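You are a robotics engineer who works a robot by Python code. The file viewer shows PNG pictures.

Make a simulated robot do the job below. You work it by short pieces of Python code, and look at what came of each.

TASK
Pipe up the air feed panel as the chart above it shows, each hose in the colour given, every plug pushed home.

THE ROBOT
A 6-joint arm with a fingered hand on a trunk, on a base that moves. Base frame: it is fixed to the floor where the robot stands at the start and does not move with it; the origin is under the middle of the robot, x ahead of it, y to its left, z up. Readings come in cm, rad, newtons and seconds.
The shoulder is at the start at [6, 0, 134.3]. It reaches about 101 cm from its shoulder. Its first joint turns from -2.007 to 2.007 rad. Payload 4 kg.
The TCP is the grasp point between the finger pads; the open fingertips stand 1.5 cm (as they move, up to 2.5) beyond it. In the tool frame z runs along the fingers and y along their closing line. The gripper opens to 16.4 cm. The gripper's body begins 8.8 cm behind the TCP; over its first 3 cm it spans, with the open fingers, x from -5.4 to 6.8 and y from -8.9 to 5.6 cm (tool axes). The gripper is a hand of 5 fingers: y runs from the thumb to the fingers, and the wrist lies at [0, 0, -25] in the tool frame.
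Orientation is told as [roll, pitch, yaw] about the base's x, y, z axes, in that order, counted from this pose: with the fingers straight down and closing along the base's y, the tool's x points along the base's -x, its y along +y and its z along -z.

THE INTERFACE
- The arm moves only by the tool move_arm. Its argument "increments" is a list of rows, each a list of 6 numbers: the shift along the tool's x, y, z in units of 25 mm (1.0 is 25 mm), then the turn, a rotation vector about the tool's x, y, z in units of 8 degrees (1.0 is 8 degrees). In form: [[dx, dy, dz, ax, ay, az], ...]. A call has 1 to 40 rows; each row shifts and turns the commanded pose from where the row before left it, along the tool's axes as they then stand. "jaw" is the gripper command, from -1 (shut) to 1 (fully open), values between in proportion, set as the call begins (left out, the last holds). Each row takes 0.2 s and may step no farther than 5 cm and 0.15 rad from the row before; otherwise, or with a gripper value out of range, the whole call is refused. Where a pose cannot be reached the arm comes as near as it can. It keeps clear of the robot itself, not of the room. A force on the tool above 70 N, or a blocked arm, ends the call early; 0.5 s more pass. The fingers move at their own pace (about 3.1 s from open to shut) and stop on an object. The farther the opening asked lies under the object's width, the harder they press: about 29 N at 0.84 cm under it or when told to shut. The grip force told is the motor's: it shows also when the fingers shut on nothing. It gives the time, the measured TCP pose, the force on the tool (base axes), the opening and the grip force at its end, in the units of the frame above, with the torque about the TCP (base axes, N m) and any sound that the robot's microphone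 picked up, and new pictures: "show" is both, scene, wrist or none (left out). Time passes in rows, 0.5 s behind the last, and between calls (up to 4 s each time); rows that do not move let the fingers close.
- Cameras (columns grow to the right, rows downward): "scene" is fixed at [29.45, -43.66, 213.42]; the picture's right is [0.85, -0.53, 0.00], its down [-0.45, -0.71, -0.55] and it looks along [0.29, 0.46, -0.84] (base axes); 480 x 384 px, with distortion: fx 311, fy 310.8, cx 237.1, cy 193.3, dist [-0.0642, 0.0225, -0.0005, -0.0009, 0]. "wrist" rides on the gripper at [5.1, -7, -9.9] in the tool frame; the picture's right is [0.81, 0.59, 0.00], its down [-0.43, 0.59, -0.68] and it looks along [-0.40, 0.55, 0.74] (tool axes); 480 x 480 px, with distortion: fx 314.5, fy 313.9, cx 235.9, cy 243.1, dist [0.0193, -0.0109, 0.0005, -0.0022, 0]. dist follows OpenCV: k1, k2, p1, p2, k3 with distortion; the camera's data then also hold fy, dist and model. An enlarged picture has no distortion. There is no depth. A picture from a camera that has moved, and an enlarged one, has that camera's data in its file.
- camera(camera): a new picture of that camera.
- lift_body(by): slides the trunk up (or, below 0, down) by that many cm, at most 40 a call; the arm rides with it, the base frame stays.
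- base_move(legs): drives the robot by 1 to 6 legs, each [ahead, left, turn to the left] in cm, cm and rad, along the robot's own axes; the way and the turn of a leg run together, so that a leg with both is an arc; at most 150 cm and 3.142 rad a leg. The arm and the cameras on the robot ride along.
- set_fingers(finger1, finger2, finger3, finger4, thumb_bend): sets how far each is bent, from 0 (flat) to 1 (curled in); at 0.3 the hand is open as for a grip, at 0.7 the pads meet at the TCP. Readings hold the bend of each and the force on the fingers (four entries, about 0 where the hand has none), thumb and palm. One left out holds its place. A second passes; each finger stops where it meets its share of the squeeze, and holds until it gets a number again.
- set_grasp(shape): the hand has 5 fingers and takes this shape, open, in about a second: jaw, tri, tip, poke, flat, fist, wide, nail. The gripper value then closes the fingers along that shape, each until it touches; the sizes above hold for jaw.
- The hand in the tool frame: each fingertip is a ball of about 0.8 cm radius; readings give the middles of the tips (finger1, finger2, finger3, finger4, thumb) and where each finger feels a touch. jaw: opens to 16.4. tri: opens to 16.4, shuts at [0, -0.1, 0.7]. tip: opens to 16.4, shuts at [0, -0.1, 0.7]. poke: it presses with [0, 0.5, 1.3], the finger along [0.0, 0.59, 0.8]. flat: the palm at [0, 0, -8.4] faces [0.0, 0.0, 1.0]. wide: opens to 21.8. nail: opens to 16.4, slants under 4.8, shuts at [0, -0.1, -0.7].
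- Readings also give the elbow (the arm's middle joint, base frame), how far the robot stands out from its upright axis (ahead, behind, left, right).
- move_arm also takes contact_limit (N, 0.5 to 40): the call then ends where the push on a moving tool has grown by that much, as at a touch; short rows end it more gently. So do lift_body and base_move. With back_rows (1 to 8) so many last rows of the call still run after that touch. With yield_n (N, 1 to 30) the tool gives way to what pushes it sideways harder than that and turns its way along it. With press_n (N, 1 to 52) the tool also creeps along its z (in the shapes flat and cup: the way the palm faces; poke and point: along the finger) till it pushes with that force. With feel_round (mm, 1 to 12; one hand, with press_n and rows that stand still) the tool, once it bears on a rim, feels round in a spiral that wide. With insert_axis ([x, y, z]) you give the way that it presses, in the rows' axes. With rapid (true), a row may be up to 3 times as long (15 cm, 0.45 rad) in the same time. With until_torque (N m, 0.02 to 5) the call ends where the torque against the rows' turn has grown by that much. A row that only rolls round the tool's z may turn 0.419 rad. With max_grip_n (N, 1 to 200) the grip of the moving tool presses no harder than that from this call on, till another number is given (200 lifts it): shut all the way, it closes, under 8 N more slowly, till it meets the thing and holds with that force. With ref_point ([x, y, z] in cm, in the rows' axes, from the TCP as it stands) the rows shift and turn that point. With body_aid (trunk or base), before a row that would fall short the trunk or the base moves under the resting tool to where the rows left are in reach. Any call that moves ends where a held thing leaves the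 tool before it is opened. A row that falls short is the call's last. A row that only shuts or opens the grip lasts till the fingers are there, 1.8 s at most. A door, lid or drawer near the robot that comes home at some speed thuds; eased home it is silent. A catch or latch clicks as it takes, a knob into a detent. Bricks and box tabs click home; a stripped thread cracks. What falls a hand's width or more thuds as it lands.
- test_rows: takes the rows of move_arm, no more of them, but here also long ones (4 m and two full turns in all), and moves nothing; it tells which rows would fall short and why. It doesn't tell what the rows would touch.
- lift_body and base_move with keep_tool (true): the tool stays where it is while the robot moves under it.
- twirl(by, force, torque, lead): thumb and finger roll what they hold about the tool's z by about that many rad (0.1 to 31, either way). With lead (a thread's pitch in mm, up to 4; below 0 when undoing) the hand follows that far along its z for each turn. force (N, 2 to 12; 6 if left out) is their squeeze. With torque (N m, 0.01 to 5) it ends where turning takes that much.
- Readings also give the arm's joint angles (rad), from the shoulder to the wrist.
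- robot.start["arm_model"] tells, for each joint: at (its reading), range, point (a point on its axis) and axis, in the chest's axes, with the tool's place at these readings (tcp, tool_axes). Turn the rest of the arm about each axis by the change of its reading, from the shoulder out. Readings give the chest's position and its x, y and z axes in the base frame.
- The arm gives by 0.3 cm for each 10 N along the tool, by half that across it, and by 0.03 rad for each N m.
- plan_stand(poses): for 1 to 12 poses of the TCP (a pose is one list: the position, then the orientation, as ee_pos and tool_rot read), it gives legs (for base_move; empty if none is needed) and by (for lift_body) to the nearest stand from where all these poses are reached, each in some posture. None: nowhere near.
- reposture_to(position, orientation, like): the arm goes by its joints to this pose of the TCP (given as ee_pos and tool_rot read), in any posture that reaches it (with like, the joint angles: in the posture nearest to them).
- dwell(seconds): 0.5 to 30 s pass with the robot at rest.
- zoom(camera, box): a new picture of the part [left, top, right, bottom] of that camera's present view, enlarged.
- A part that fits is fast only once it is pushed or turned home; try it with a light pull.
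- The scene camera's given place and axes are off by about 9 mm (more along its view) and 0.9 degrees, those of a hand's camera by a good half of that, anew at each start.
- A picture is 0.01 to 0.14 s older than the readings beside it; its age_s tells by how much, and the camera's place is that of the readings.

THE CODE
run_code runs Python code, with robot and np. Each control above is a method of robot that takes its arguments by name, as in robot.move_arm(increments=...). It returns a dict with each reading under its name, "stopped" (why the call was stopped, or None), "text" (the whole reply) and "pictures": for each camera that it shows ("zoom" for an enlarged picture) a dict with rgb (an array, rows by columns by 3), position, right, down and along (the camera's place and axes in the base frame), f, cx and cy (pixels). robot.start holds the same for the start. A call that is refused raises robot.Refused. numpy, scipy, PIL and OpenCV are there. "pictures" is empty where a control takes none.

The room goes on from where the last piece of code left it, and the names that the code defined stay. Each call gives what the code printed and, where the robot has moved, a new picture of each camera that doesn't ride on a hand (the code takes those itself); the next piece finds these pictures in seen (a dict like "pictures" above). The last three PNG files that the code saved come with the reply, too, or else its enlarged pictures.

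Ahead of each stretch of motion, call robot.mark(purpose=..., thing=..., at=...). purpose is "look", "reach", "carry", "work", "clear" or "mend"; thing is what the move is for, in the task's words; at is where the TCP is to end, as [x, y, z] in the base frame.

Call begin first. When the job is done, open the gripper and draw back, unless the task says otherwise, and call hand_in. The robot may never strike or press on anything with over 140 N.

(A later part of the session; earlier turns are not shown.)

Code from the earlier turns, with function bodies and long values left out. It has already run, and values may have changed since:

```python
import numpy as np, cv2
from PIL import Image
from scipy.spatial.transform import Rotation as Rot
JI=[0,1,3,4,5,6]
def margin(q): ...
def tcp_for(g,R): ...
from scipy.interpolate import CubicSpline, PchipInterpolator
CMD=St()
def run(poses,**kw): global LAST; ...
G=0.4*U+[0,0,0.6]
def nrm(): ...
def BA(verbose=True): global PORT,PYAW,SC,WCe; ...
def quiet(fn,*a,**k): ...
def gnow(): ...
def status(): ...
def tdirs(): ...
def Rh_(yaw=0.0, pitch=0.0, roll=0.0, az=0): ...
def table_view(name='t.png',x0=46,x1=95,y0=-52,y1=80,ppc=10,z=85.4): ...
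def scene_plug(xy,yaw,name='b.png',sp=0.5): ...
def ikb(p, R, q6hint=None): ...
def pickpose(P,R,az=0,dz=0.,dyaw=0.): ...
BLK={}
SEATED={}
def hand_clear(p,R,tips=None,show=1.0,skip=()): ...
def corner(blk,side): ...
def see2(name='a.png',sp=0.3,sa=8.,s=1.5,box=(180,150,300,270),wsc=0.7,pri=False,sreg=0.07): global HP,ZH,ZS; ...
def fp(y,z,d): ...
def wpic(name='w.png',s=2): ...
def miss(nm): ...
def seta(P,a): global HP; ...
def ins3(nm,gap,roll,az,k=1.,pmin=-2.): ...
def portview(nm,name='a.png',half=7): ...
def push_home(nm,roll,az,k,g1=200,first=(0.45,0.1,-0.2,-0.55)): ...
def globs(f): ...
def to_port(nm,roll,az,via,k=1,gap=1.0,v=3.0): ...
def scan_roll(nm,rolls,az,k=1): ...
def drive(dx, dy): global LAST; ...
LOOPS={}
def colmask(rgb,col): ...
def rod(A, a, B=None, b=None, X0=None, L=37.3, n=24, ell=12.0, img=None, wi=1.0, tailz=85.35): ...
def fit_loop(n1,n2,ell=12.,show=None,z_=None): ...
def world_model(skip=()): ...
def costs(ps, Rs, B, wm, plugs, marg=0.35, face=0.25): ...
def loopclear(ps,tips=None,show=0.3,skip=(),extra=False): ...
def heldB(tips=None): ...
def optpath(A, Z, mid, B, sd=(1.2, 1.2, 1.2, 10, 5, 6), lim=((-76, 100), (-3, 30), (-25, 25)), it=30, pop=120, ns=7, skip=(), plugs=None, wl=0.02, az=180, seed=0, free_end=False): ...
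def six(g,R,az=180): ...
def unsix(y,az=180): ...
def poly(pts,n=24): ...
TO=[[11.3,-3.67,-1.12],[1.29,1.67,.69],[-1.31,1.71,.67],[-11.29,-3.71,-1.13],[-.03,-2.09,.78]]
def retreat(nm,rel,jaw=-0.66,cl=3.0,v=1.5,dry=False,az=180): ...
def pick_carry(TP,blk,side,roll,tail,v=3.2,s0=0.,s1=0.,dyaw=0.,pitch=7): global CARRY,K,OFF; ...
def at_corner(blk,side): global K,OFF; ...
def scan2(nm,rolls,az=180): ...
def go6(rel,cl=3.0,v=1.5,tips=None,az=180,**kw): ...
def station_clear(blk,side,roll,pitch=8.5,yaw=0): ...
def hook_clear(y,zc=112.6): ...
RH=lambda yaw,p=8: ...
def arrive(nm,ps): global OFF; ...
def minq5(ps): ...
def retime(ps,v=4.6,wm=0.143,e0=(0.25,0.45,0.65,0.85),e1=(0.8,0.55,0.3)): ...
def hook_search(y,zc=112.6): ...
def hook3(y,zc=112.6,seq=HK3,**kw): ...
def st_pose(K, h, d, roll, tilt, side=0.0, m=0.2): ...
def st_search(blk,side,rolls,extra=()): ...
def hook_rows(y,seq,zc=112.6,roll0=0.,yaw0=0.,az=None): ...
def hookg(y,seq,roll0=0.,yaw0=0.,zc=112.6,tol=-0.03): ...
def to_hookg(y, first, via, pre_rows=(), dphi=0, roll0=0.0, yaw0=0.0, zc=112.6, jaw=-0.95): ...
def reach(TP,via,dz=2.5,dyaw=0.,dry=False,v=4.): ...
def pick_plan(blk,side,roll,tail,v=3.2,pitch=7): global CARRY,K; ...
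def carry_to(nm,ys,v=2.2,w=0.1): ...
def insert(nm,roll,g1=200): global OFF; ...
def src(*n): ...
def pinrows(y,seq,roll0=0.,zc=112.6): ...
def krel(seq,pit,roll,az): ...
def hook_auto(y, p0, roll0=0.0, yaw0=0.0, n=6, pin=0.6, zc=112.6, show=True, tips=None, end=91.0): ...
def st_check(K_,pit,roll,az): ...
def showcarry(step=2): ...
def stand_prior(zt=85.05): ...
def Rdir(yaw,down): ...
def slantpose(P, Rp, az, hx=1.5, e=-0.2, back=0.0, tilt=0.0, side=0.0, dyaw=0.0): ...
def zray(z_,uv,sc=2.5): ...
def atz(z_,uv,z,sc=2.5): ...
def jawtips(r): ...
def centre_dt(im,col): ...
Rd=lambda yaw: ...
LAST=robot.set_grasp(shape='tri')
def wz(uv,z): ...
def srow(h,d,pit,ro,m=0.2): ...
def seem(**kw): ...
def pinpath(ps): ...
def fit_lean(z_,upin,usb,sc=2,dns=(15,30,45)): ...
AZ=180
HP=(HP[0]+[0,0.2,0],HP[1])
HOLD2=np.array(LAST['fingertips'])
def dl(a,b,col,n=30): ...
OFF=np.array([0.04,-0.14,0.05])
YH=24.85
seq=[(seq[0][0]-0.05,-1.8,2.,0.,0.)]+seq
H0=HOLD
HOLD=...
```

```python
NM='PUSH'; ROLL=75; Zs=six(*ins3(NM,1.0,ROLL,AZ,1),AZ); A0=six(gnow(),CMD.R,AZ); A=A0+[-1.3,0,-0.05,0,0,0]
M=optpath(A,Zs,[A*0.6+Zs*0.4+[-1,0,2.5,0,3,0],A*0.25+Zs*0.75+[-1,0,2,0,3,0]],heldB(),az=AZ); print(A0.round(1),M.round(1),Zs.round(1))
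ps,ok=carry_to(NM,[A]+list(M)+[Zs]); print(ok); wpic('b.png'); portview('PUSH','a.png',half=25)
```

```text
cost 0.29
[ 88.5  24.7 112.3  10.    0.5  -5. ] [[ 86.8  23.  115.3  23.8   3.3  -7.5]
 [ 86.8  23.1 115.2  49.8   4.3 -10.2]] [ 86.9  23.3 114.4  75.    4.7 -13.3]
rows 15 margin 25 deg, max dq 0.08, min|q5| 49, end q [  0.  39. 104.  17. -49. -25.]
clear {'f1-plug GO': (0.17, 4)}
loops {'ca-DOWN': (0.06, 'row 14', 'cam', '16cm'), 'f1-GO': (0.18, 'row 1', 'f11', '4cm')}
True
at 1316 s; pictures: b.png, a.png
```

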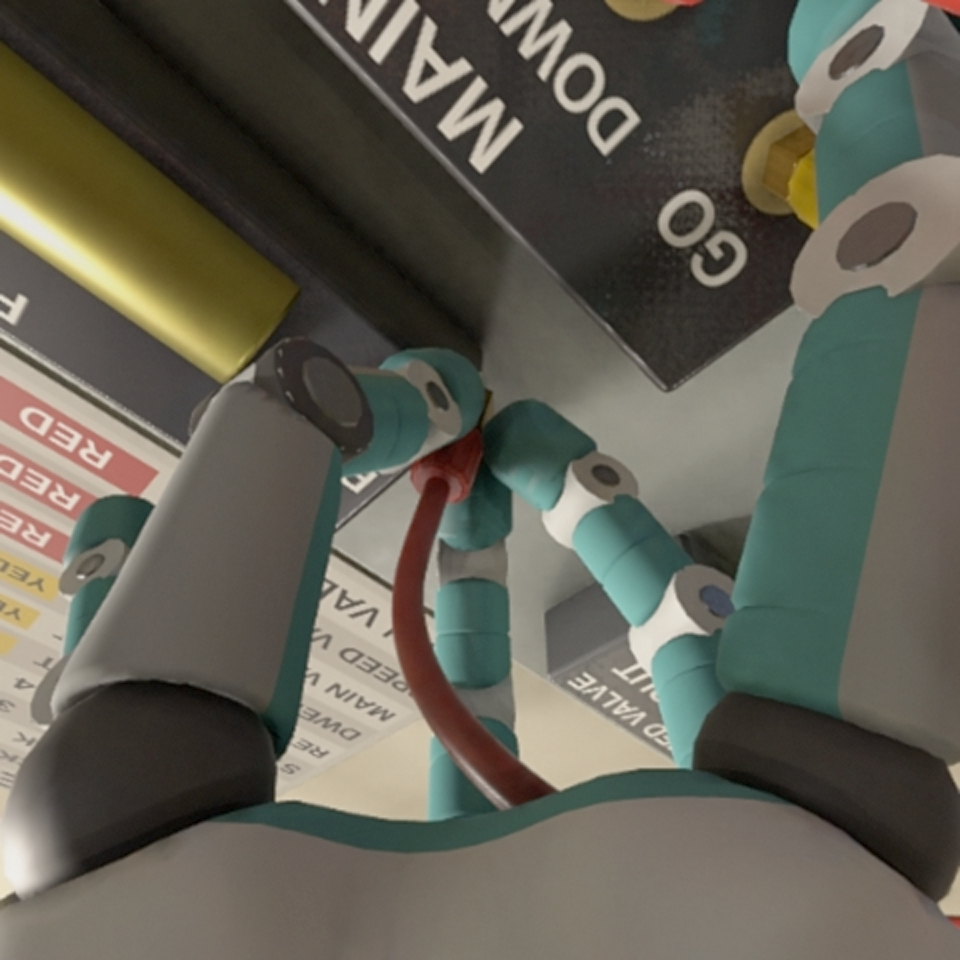

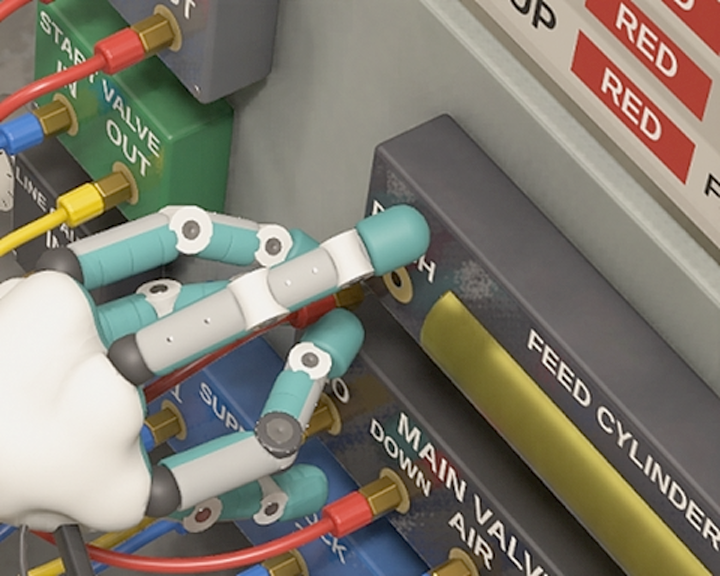

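```python
arrive(NM,ps); portview(NM,'b.png',half=12)
```

```text
t 1319.4 tcp [ 86.34  23.52 114.65] F [-0.4 -0.7 -1. ] ff [0.0, 3.9, 7.1, 0.0, 8.2] w 0.95  
    f2 [0.6  0.61 0.51]>[-0.61 -0.3   0.  ] | f3 [-0.78  1.03  0.61]>[ 0.21 -0.4  -0.04] | th [-0.03 -1.01  0.44]>[-0.1   0.42  0.15]
PUSH [ 0.01 -0.12  0.08] 71% => off [ 0.02 -0.13  0.08] sd [0.18 0.1  0.12]
scores [45.5, 45.4] sreg [ 0.03 -0.01] P [-0.37 -0.06  2.14] a [0.134 0.066 0.989] phi 97.7 e -0.52 hexahead 1.58 | f2(n1.18 d1.41 F3.9) f3(n-0.20 d1.21 F7.1) th(n0.56 d1.01 F8.2)
pin end: gap 1.04 left -0.23 up -0.14 | tilt left -4.8 up -2.9
at 1319 s; pictures: scene, a.png, b.png
```

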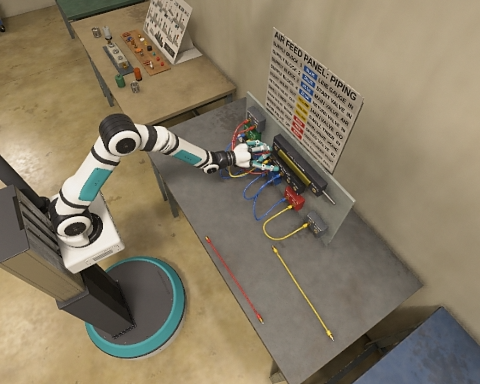

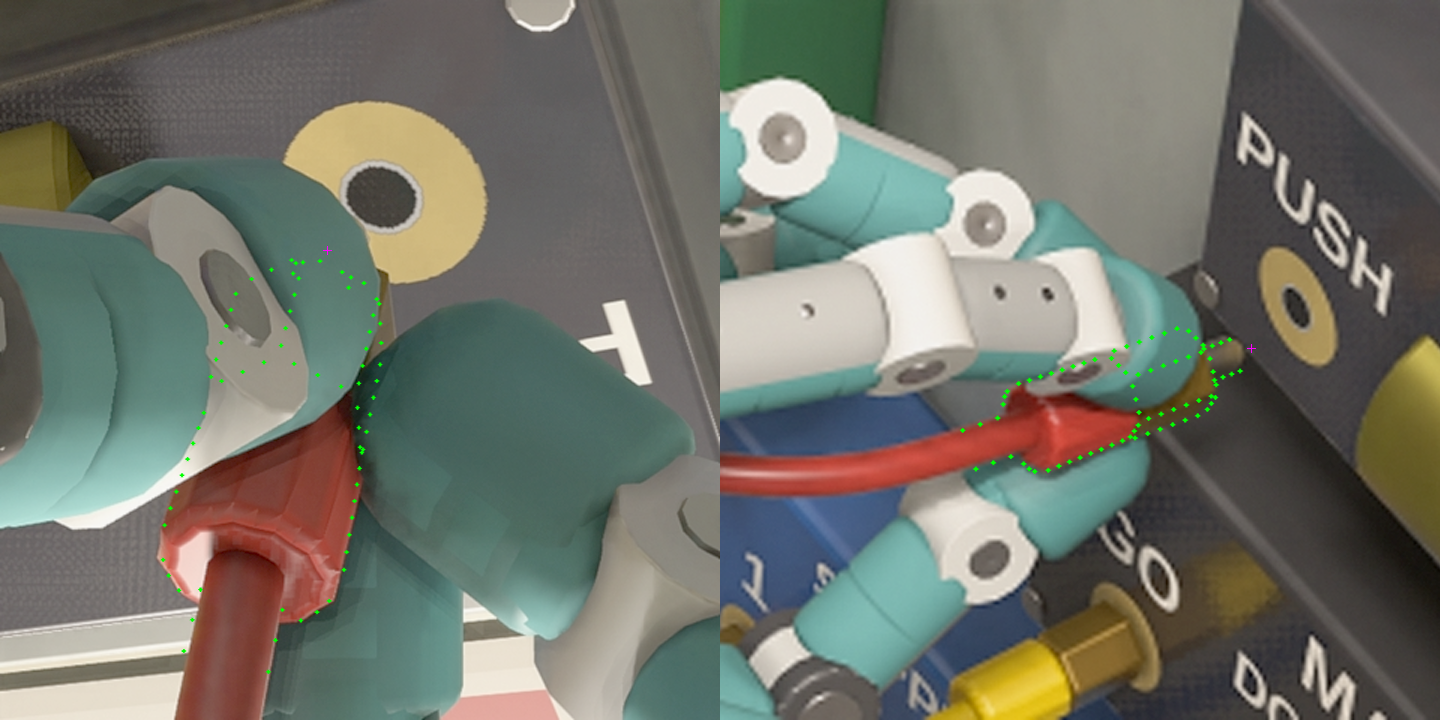

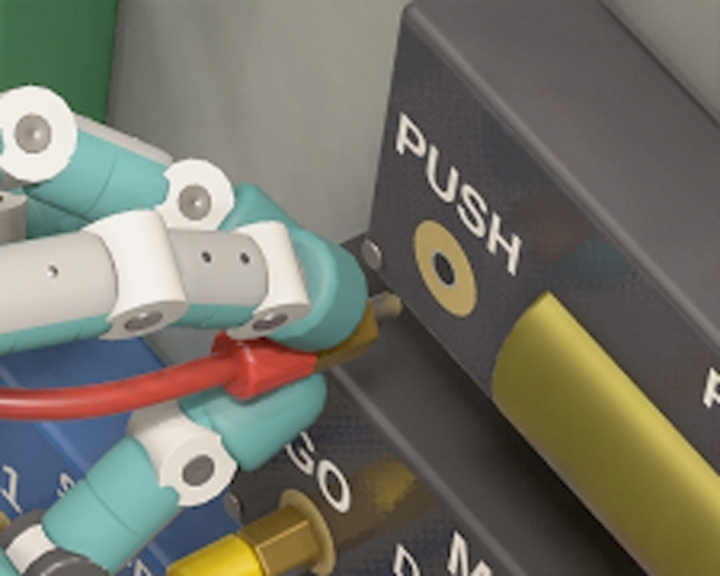

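```python
seta([-0.27,0.0,2.12],[0.17,0.1,0.98]); see2(sp=.06,sa=2); miss(NM); scan2(NM,[ROLL],AZ)
```

```text
scores [45.7, 45.4] sreg [ 0.06 -0.  ] P [-0.26 -0.09  2.11] a [0.173 0.059 0.983] phi 100.0 e -0.48 hexahead 1.55 | f2(n1.13 d1.37 F3.9) f3(n-0.25 d1.24 F7.1) th(n0.52 d0.97 F8.2)
pin end: gap 1.04 left -0.09 up -0.20 | tilt left -2.7 up -3.9
75 [  1.  43.  99.  11. -53. -22.] m28 {'f4-BARREL': 0.75} loops {'ca-DOWN': (-0.34, 'row 0', 'cam', '14cm')}
at 1319 s; pictures: a.png
```

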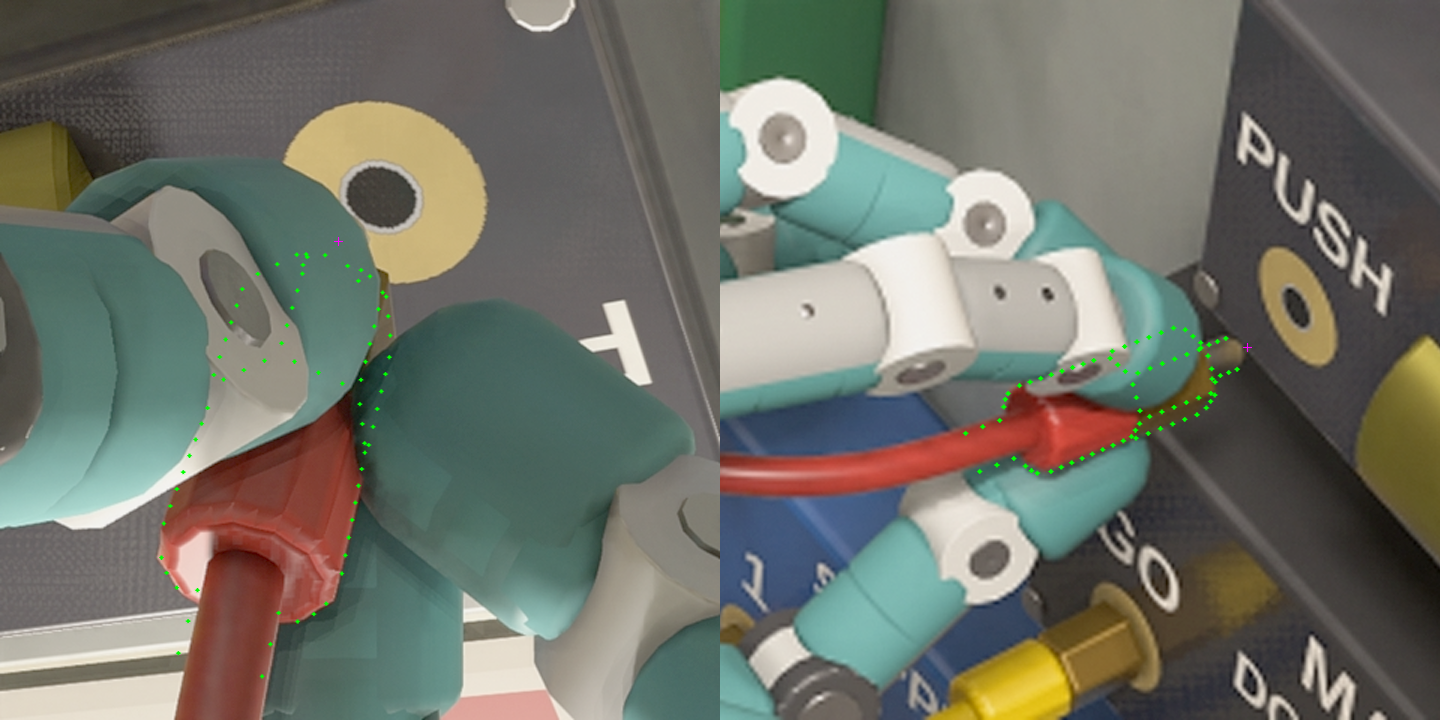

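```python
seta([-0.28,-0.03,2.12],[0.165,0.078,0.983]); ROLL=76; ok=insert(NM,ROLL,g1=16)
```

```text
t 1320.3 tcp [ 86.95  23.5  114.62] F [ 0.2 -0.9 -0.7] ff [0.1, 4.0, 7.0, 0.1, 8.2] w 0.95  
PUSH [ 0.11 -0.07  0.14] 62% => off [ 0.06 -0.06  0.11] sd [0.18 0.1  0.12]
scores [44.5, 44.4] sreg [0.04 0.01] P [-0.16 -0.2   2.12] a [0.222 0.007 0.975] phi 102.8 e -0.45 hexahead 1.56 | f2(n1.10 d1.37 F4.0) f3(n-0.27 d1.27 F7.0) th(n0.50 d0.94 F8.2)
pin end: gap 0.44 left 0.05 up -0.31 | tilt left 2.3 up -4.7
{'f2-CYL': 0.36, 'f3-CYL': 0.56}
not pushed
at 1320 s; pictures: scene, a.png
```

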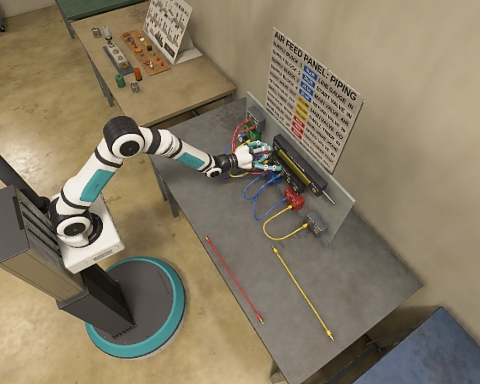

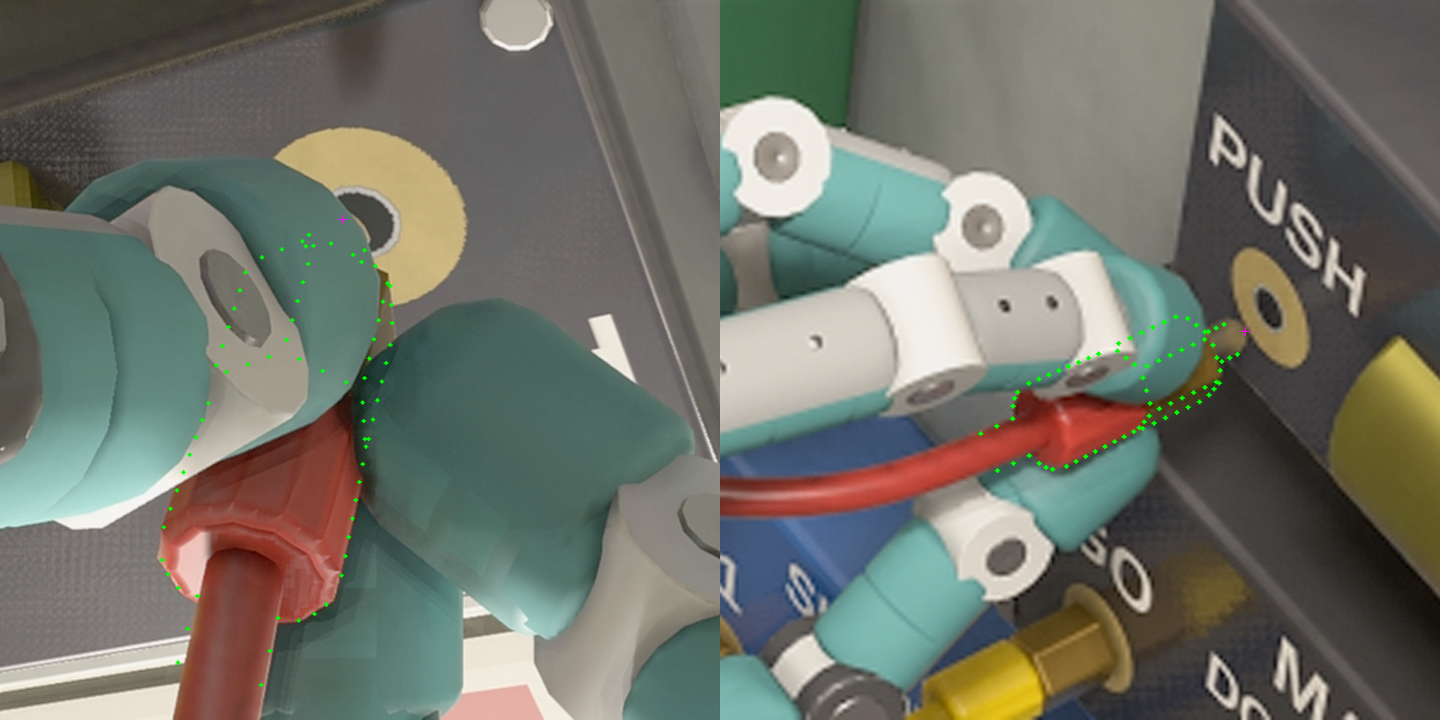

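```python
seta([-0.25,-0.09,2.11],[0.18,0.055,0.982]); miss(NM); ok=push_home(NM,ROLL,AZ,1,g1=16,first=(0.3,0.05,-0.25,-0.55)); print(ok); portview(NM,'b.png',half=10)
```

```text
pin end: gap 0.45 left -0.04 up -0.12 | tilt left 0.6 up -1.5
t 1321.5 tcp [ 87.94  23.58 114.66] F [-4.8  0.8  1.6] ff [0.1, 5.7, 9.9, 0.1, 10.7] w 0.98  
t 1322.7 tcp [ 88.99  23.59 114.66] F [-11.5   1.1   0.1] ff [0.0, 13.6, 19.4, 0.0, 26.8] w 1.03  ['heard: snap']
t 1323.0 tcp [ 89.19  23.6  114.66] F [-15.1   1.1   1.6] ff [0.1, 14.3, 20.0, 0.0, 26.6] w 1.03  
t 1323.9 tcp [ 88.27  23.58 114.66] F [1.7 0.7 1.3] ff [0.0, 11.5, 17.3, 0.0, 21.9] w 1.02  
t 1324.6 tcp [ 88.15  23.58 114.66] F [ 5.2  0.5 -1.5] ff [0.0, 8.9, 12.7, 0.1, 16.9] w 0.88  
gap at the pull -0.76
True
at 1325 s; pictures: scene, b.png
```

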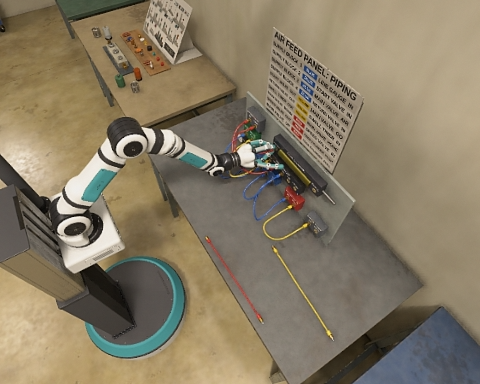

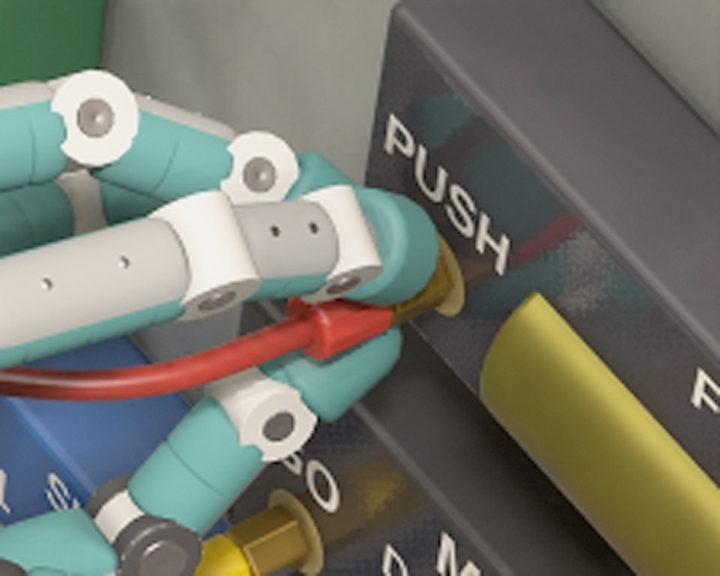

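```python
wpic('b.png'); portview(NM,'a.png',half=45)
rel=[[-3,0,0,0,0,0],[-9,-1.5,0.5,-3,2,3],[-17,-4,1,-10,6,8]]
retreat(NM,rel,az=AZ,dry=True)
```

```text
rows 14 margin 15 deg, max dq 0.05, min|q5| 54, end q [ 13.  22. 132. -13. -58. -18.]
clear {'th-plug PUSH': (0.48, 0)}
loops {'ca-DOWN': (-0.7, 'row 1', 'cam', '15cm')}
not run
at 1325 s; pictures: b.png, a.png
```

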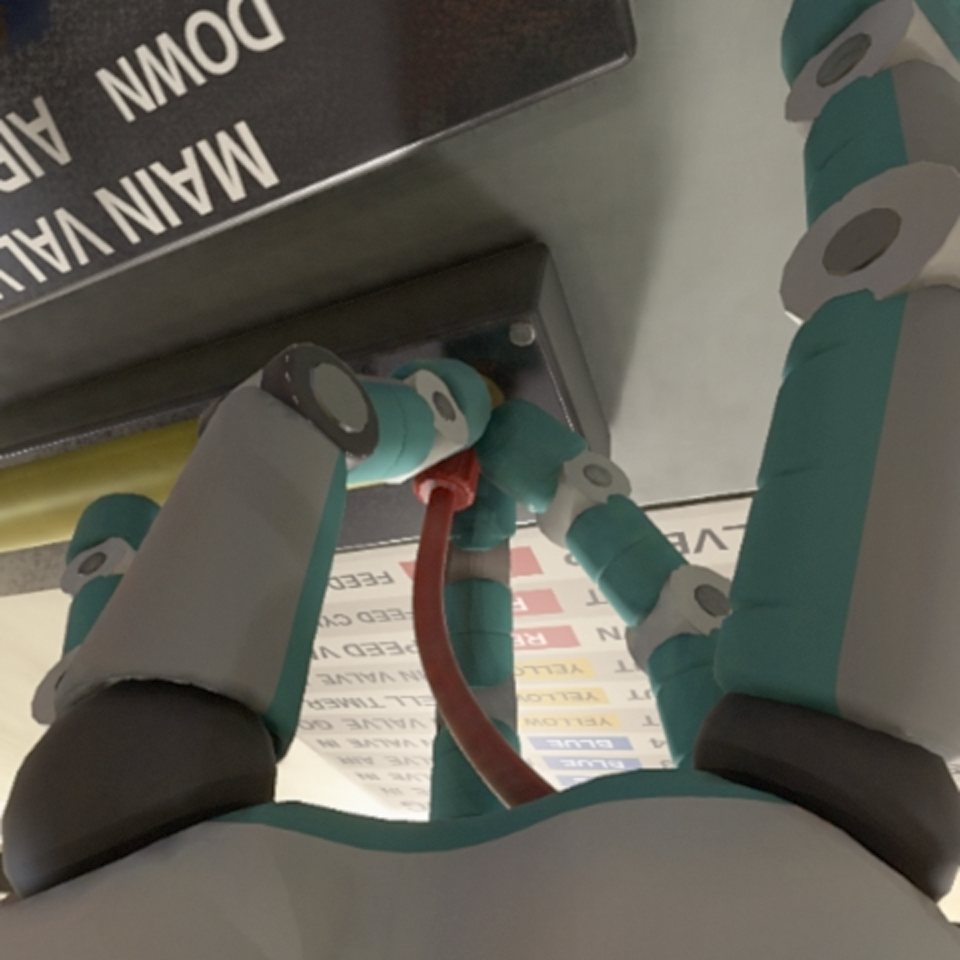

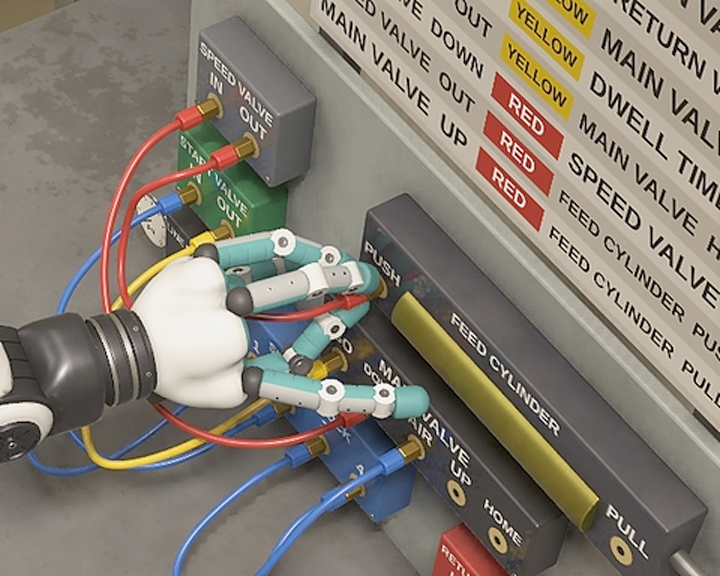

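```python
rel=[[-3,0,0.15,0,0,0],[-9,-1,1.2,0,3,2],[-18,-3,0.5,-8,12,6]]
retreat(NM,rel,az=AZ); portview(NM,'a.png',half=50); wpic('b.png')
```

```text
rows 15 margin 14 deg, max dq 0.05, min|q5| 49, end q [ 10.  18. 133.  -8. -49. -18.]
clear {'th-plug PUSH': (0.43, 1)}
loops {'ca-DOWN': (-0.66, 'row 1', 'cam', '15cm')}
t 1325.7 tcp [ 88.3   23.59 114.66] F [ 0.4  0.1 -0. ] ff [0.0, 0.0, 0.0, 0.0, 0.0] w 2.88  
t 1333.4 tcp [ 70.34  20.54 115.28] F [ 0.3 -1.2  0.4] ff [0.0, 0.0, 0.0, 0.0, 0.0] w 2.78
at 1333 s; pictures: scene, a.png, b.png
```

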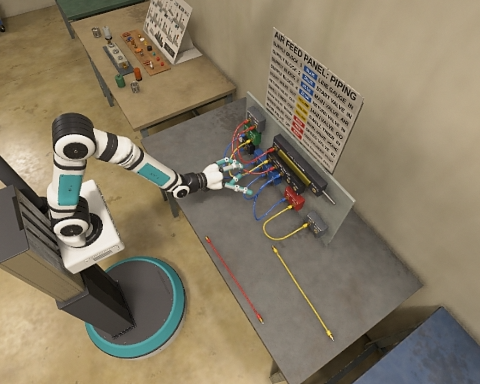

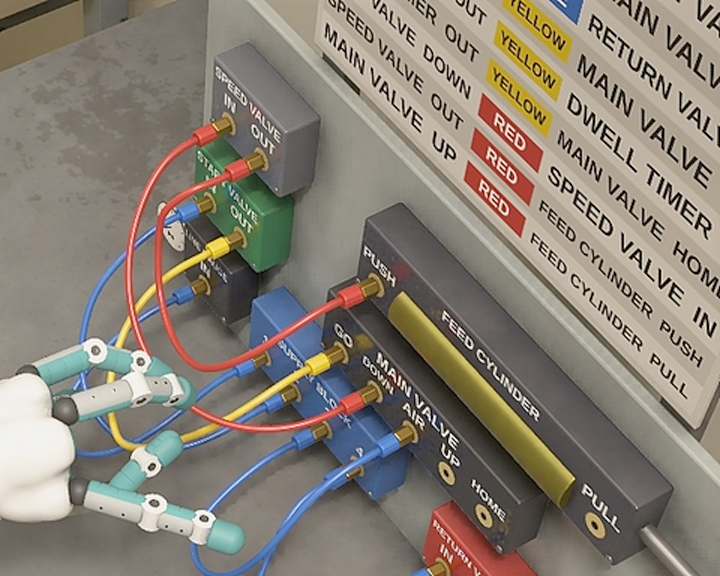

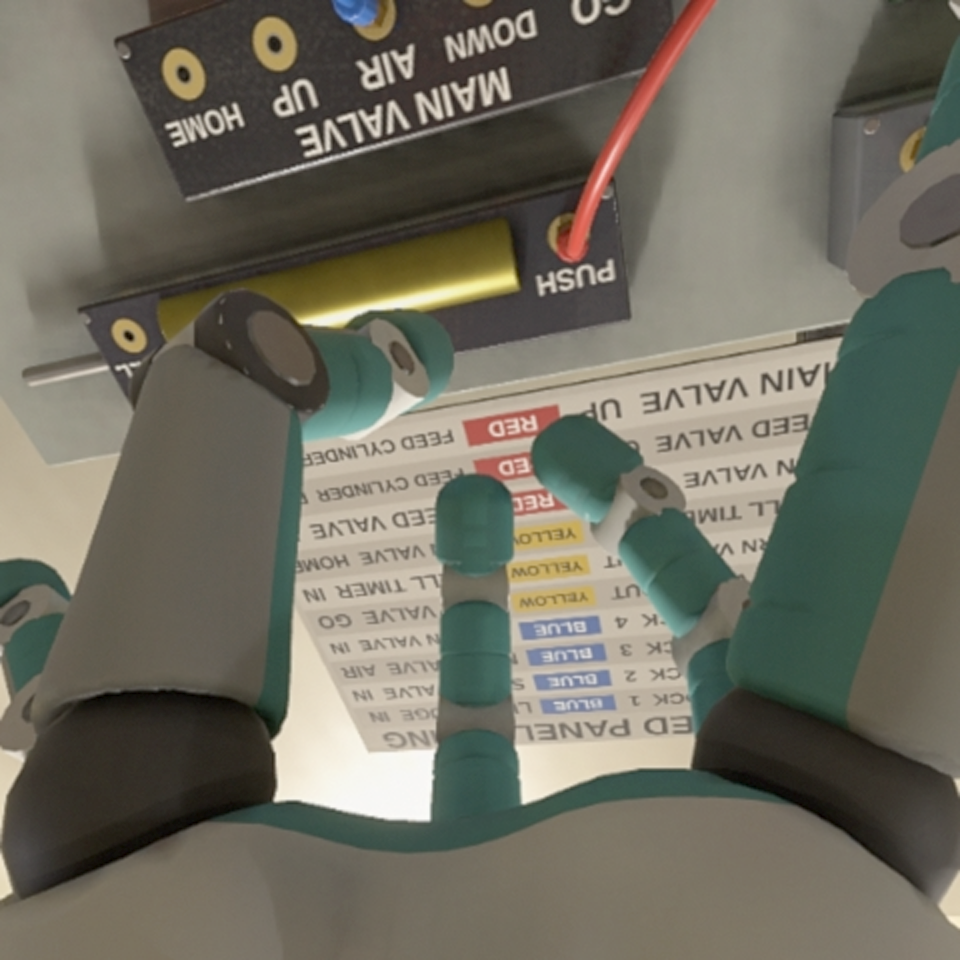

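```python
SEATED['PUSH']='red'
try: fit_loop('SPEED_OUT','PUSH')
except Exception as e: print(e)
print(LOOPS.keys())
table_view('a.png',y0=-55,y1=35,ppc=14); COL='yellow'; TP=scene_plug((71.5,-47),-93)
print(BLK['DWELL'])
for blk,side,pit,ro in [('DWELL','L',9,35),('DWELL','L',9,20),('DWELL','R',9,0),('DWELL','R',9,-20),('DWELL','R',9,35),('CYL','R',9,-48),('CYL','R',9,12),('CYL','R',9,-12),('CYL','R',9,-30)]:
    print(blk,side,end=' '); st_check(corner(blk,side)+OFF,pit,ro,180)
```

```text
dict_keys([('S1', 'GAUGE'), ('S4', 'RET_IN'), ('RET_OUT', 'DW_IN'), ('S2', 'START_IN'), ('S3', 'AIR'), ('START_OUT', 'GO'), ('DOWN', 'SPEED_IN'), ('SPEED_OUT', 'PUSH')])
scene plug [ 71.52 -47.04  85.81] yaw -93.8 score 50.7
(0.0, -12.9, -3.1, 91.64, 98.54)
DWELL L 9 35 clear {'f1-DWELL': (-0.3, 8), 'f2-DWELL': (0.11, 7), 'f4-PLATE': (0.37, 8), 'th-DWELL': (0.52, 3)}
loops {}
DWELL L 9 20 clear {'f1-DWELL': (-0.04, 8), 'f2-DWELL': (0.19, 7), 'f4-PLATE': (0.29, 8), 'th-DWELL': (0.31, 3), 'f1-plug DW_IN': (0.57, 8)}
loops {'f1-DW_IN': (0.58, 'row 8', 'f12', '2cm')}
DWELL R 9 0 clear {'f2-DWELL': (-0.78, 8), 'f4-PLATE': (0.35, 8), 'f3-DWELL': (0.57, 3)}
loops {}
DWELL R 9 -20 clear {'f2-DWELL': (-0.45, 8)}
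loops {}
DWELL R 9 35 clear {'f2-DWELL': (-1.02, 8), 'f3-DWELL': (-0.07, 8), 'f4-PLATE': (0.37, 8)}
loops {}
CYL R 9 -48 clear {'f2-CYL': (0.0, 8), 'f1-CYL': (0.28, 8), 'f1-BARREL3': (0.44, 8), 'f1-BARREL2': (0.56, 8)}
loops {}
CYL R 9 12 clear {'f2-CYL': (-0.87, 8), 'f3-CYL': (0.38, 3)}
loops {}
CYL R 9 -12 clear {'f2-CYL': (-0.64, 8)}
loops {}
CYL R 9 -30 clear {'f2-CYL': (-0.23, 8)}
loops {}
at 1333 s; pictures: a.png, b.png
```

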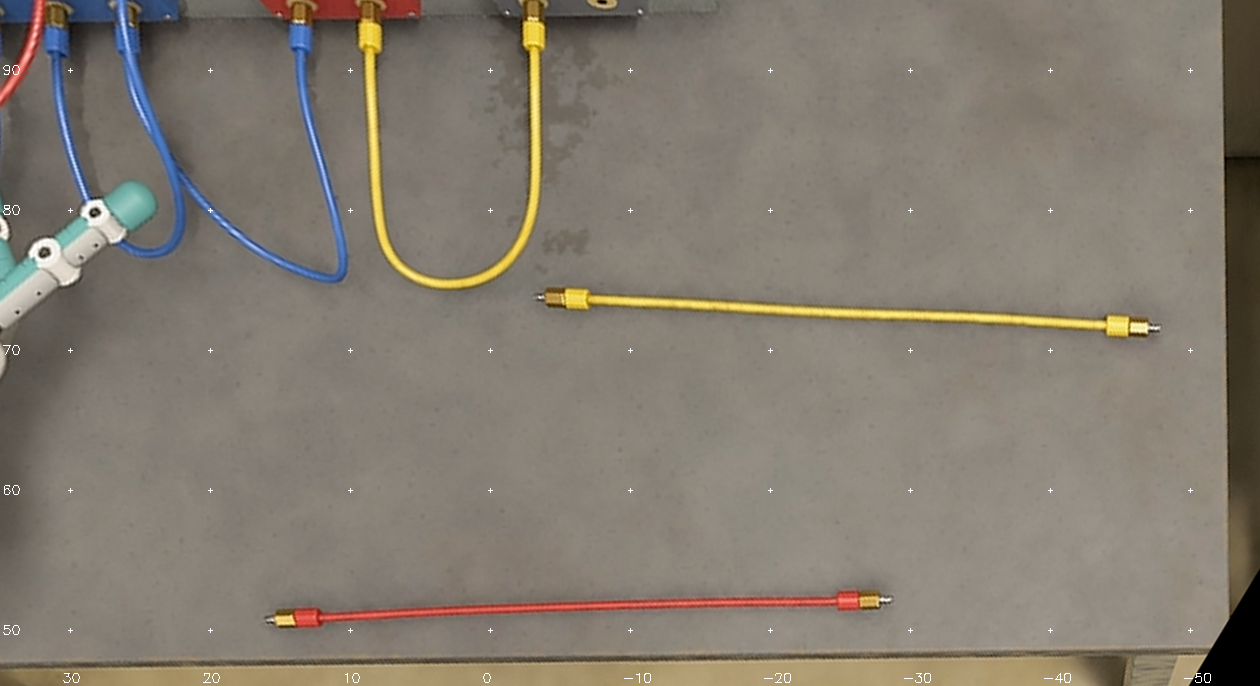

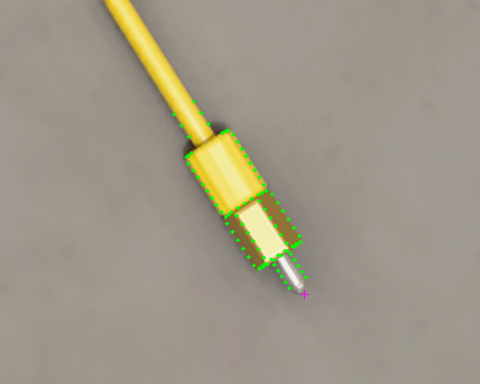

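```python
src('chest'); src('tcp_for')
HPs=HP; HP=(np.array([0,-0.1,2.15]),np.array([[0,0,1.],[0,1,0],[-1,0,0]]).T); TI=[[9.3,-3.0,0.4],[0.68,0.9,0.58],[-0.68,0.9,0.58],[-9.3,-3.0,0.4],[0,-1.2,0.58]]
ch0=list(LAST['chest position']); ft0=LAST['fingertips']
def scan3(nm,rolls,az,by,pit=(0,),yaw=(0,)):
    LAST['chest position']=[ch0[0],by-0.43,ch0[2]]
    try:
        for r_ in rolls:
            for p_ in pit:
                for y_ in yaw:
                    R=Rh_(roll=r_,pitch=p_,yaw=y_,az=az); p=PORT[nm]+OFF+0.1*nrm()-R@HP[0]; q=ikb(p,R)[0]; hc={k:v for k,v in hand_clear(p-OFF,R,TI,0.7).items() if k[:2] in('f1','f4','wr','ca','pa','ne') or 'plug' in k or 'TABLE' in k}
                    print(az,r_,p_,y_,np.degrees(q[JI]).round(0),'m%.0f'%np.degrees(margin(q)),hc,end=' '); loopclear([(p,R)],TI)
    finally: LAST['chest position']=ch0
scan3('DW_OUT',[45,55,66,75,85],0,-3); scan3('DW_OUT',[-50,-58,-66,-75],180,-3); scan3('DW_OUT',[-45,-55,-66,-75,-85],0,-3)
```

```text
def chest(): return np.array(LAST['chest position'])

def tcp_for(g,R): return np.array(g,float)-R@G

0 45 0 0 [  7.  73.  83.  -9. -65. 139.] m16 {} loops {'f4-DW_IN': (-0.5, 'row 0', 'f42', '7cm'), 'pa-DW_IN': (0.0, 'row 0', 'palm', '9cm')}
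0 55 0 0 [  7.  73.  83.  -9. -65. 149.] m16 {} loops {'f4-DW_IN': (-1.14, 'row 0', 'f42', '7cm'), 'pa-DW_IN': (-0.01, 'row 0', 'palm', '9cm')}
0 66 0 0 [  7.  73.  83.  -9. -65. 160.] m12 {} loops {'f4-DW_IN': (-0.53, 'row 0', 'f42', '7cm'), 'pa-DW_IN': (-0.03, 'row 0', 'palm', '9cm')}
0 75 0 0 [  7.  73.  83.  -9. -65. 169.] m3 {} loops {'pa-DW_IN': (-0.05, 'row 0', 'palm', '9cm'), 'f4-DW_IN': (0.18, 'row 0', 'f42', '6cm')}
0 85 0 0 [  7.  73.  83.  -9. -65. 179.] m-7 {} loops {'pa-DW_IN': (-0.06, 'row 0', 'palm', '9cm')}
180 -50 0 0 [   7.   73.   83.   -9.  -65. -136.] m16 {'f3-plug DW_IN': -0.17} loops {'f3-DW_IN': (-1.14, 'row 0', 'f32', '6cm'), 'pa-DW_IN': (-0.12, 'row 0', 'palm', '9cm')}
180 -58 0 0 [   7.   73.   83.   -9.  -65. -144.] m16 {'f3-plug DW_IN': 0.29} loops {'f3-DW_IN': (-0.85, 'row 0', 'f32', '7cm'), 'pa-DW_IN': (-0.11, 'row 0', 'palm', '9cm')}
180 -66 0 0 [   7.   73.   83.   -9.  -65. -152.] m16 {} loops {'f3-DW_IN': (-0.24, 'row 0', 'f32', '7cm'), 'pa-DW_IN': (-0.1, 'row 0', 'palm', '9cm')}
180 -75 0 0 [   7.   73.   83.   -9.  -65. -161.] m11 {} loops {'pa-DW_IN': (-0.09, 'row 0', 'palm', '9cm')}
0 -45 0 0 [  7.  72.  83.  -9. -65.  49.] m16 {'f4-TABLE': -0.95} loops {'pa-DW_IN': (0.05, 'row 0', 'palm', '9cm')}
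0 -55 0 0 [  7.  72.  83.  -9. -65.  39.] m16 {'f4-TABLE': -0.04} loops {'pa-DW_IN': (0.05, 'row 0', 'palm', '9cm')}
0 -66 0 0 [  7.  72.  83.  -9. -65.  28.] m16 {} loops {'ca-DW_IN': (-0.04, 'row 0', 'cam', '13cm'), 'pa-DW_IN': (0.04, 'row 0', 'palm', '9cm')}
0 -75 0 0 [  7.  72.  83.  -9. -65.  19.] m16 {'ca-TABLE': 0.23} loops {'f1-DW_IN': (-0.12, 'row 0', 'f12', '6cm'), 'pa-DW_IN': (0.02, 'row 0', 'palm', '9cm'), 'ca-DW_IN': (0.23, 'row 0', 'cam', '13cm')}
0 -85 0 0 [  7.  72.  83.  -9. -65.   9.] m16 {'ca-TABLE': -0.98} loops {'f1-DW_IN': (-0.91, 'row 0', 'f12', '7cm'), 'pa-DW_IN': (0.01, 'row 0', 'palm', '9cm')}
at 1333 s; pictures: none, as the robot has not moved
```

```python
print(LOOPS[('RET_OUT','DW_IN')].round(1)[::2]); TL=scene_plug((73.7,-4.3),87,name='a.png')
for az in (0,180):
    for dy in (0,):
        g0,R0_=pickpose(*TL,az,0,dy); p=tcp_for(g0,R0_); print(az,g0.round(1)); loopclear([(p+OFF,R0_)],TO,1.0); loopclear([(p+OFF,R0_)],HOLD,1.0)
```

```text
[[87.6  5.2 93.5]
 [84.6  5.5 92.9]
 [81.8  6.  91.7]
 [79.   6.3 90.3]
 [76.3  5.7 88.9]
 [74.2  3.8 88. ]
 [73.6  0.8 87.9]
 [74.4 -2.  88.7]
 [76.3 -4.1 89.8]
 [78.8 -5.3 91.1]
 [81.7 -5.8 92.3]
 [84.6 -5.8 93.1]
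 [87.7 -5.7 93.5]]
scene plug [73.68 -4.22 85.75] yaw 87.2 score 55.5
0 [73.6 -5.9 85.9]
loops {'f2-DW_IN': (0.59, 'row 0', 'f22', '10cm')}
loops {'f2-DW_IN': (0.37, 'row 0', 'f21', '12cm'), 'f1-RET_OUT': (0.98, 'row 0', 'f11', '17cm')}
180 [73.6 -5.9 85.9]
loops {'th-DW_IN': (-0.55, 'row 0', 'th2', '9cm'), 'f4-RET_OUT': (0.52, 'row 0', 'f40', '12cm')}
loops {'th-DW_IN': (-0.5, 'row 0', 'th2', '9cm')}
at 1333 s; pictures: a.png
```

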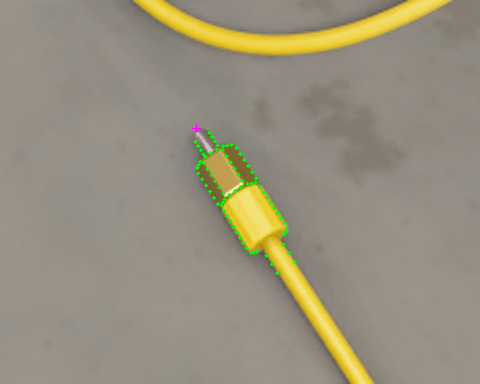

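```python
import time
from scipy.optimize import minimize
def hsim(X,frames,ell=12.,mp=20.,mu=0.6,obst=True,skip=()):
    # X: nodes from the held sleeve's back to the tail's hex front; frames: (back point, way out)
    n=len(X)-1; ds=40.3/n; w=np.full(n+1,ds); w[-2:]+=mp/2; w/=ell**3; zt=np.full(n+1,85.35); zt[-2:]=85.7; kb=np.ones(n); kb[-1]=20; N=np.where(X[:,2]<zt+0.05,w,0); T=world_model(skip)[0]; out=[]
    for A,a in frames:
        Xp=X.copy()
        def f(x):
            Y=np.vstack([A-ds*a,A,x.reshape(-1,3)]); g=np.zeros_like(Y); c=Y[:-2]-2*Y[1:-1]+Y[2:]; E=0.5*(kb*(c**2).sum(1)).sum()/ds**3; d=kb[:,None]*c/ds**3; g[:-2]+=d; g[1:-1]-=2*d; g[2:]+=d
            e=np.diff(Y,axis=0); l=np.linalg.norm(e,axis=1); E+=0.5*((l-ds)**2).sum(); d=((l-ds)/l)[:,None]*e; g[:-1]-=d; g[1:]+=d
            Z=Y[1:]; h=g[1:]; E+=w@(Z[:,2]-85); h[:,2]+=w; p=np.maximum(zt-Z[:,2],0); E+=0.15*(p**2).sum(); h[:,2]-=0.3*p
            v=(Z-Xp)[:,:2]; s=np.sqrt((v**2).sum(1)+0.03**2); E+=mu*N@s; h[:,:2]+=(mu*N/s)[:,None]*v
            p=np.maximum(Z[2:,0]-90,0); E+=0.15*(p**2).sum(); h[2:,0]+=0.3*p
            if obst:
                Mi=np.vstack([Z,(Z[1:]+Z[:-1])/2]); dd,i=T.query(Mi,distance_upper_bound=1.1); k=np.where(np.isfinite(dd))[0]
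                if len(k):
                    p=1.1-dd[k]; E+=0.05*(p**2).sum(); gg=np.zeros_like(Mi); gg[k]=-0.1*(p/np.maximum(dd[k],1e-3))[:,None]*(Mi[k]-T.data[i[k]]); h+=gg[:n+1]; h[1:]+=gg[n+1:]/2; h[:-1]+=gg[n+1:]/2
            E+=2e-5*((Z-Xp)**2).sum(); h+=4e-5*(Z-Xp)
            return E,g[2:].ravel()
        x0=X[1:]+np.linspace(1,0,n)[:,None]**2*(A-X[0])
        X=np.vstack([A,minimize(f,x0.ravel(),jac=True,method='L-BFGS-B',options=dict(maxiter=400,ftol=1e-11,gtol=1e-6)).x.reshape(-1,3)]); N=0.5*N+0.5*0.3*np.maximum(zt-X[:,2],0); out.append(X)
    return out
def hframes(ps,phis,az,sub=2):
    sg=1 if az==0 else -1; F=[]
    for (p,R),ph in zip(ps,phis):
        a=R@np.array([sg*np.cos(np.radians(ph)),0,np.sin(np.radians(ph))]); F.append(np.r_[p+R@G-1.35*a,-a])
    F=np.array(F); t=np.arange(len(F)); u=np.arange(0,len(F)-1+1e-6,1/sub); F=np.array([np.interp(u,t,F[:,i]) for i in range(6)]).T
    return [(f[:3],f[3:]/np.linalg.norm(f[3:])) for f in F]
def hdraw(outs,name='a.png',every=6,box=(44,95,-52,32),ppc=10,extra=()):
    ims=[]
    for out in outs:
        x0,x1,y0,y1=box; im=np.full((int((x1-x0)*ppc),int((y1-y0)*ppc),3),235,np.uint8); uv=lambda X:np.c_[(y1-X[:,1])*ppc,(x1-X[:,0])*ppc].round().astype(np.int32)
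        for X in list(LOOPS.values()): cv2.polylines(im,[uv(X)],False,(150,150,150),3)
        for X in [np.array([[47,y0],[47,y1]]),np.array([[90.5,y0],[90.5,y1]])]+list(extra): cv2.polylines(im,[uv(np.array(X,float))],False,(90,0,0),2)
        idx=list(range(0,len(out),every))+[len(out)-1]
        for k in idx:
            s=k/max(1,len(out)-1); c=(int(255*s),int(160*(1-abs(2*s-1))),int(255*(1-s))); cv2.polylines(im,[uv(out[k])],False,c,1); cv2.circle(im,tuple(uv(out[k])[-1].tolist()),3,c,-1)
        ims.append(im)
    rows=[np.hstack(ims[i:i+2]+[np.zeros_like(ims[0])]*(2-len(ims[i:i+2]))) for i in range(0,len(ims),2)]; Image.fromarray(np.vstack(rows)).save(name)
def lin6(W,az,v=3.,w=8.):
    # W: rows (x,y,z,heading of the plug with the hand down,pitch of the hand,roll,phi)
    W=np.array(W,float); d=np.maximum(np.linalg.norm(np.diff(W[:,:3],axis=0),axis=1)/v,np.abs(np.diff(W[:,3:],axis=0)).max(1)/w); t=np.r_[0,np.cumsum(d)]; Y=PchipInterpolator(t,W)(np.linspace(0,t[-1],int(t[-1])+2)); ps=[]
    for y in Y: R=Rot.from_euler('z',y[3],degrees=True).as_matrix()@Rh_(pitch=y[4],roll=y[5],az=az); ps.append((y[:3]-R@G,R))
    return ps,Y[:,6]
X0=np.linspace([71.7,-44.05,85.7],[73.68,-4.22,85.7],21); X0[1:-2,2]=85.35
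# rolling the hand about its own axis does the turn, as the arm does
W=[(71.6,-45.4,85.9,-35,90,59,0),(71.8,-44,93,-35,60,50,0),(75,-36,100,-28,30,35,0),(80,-20,102,-15,12,5,0),(84,-6,101,-3,9,-20,0),(88,-3.3,99.5,0,9,-25,0),(90.5,-3.3,99.5,0,9,-25,38),(87,-5,100,0,9,-30,38),(87,-14,98,-8,3,-70,38),(88,-15.3,96,-10,3,-75,38),(88.6,-13.3,96,0,0,-75,90),(87,-11,94,0,0,-68,90),(89,-10.3,93.5,0,0,-68,90)]
ps_,ph_=lin6(W,180); print((-ps_[0][1][:,0]).round(2),len(ps_)); t0=time.time()
outs=[hsim(X0,hframes(ps_,ph_,180),ell,mp,mu) for ell,mp,mu in [(12,20,0.6),(12,8,0.4),(15,20,0.4),(12,40,0.9)]]; print(time.time()-t0); hdraw(outs,extra=[[[51,15],[52,-28]]])
```

```text
[-0.06 -1.    0.  ] 41
48.20711040496826
at 1333 s; pictures: a.png
```

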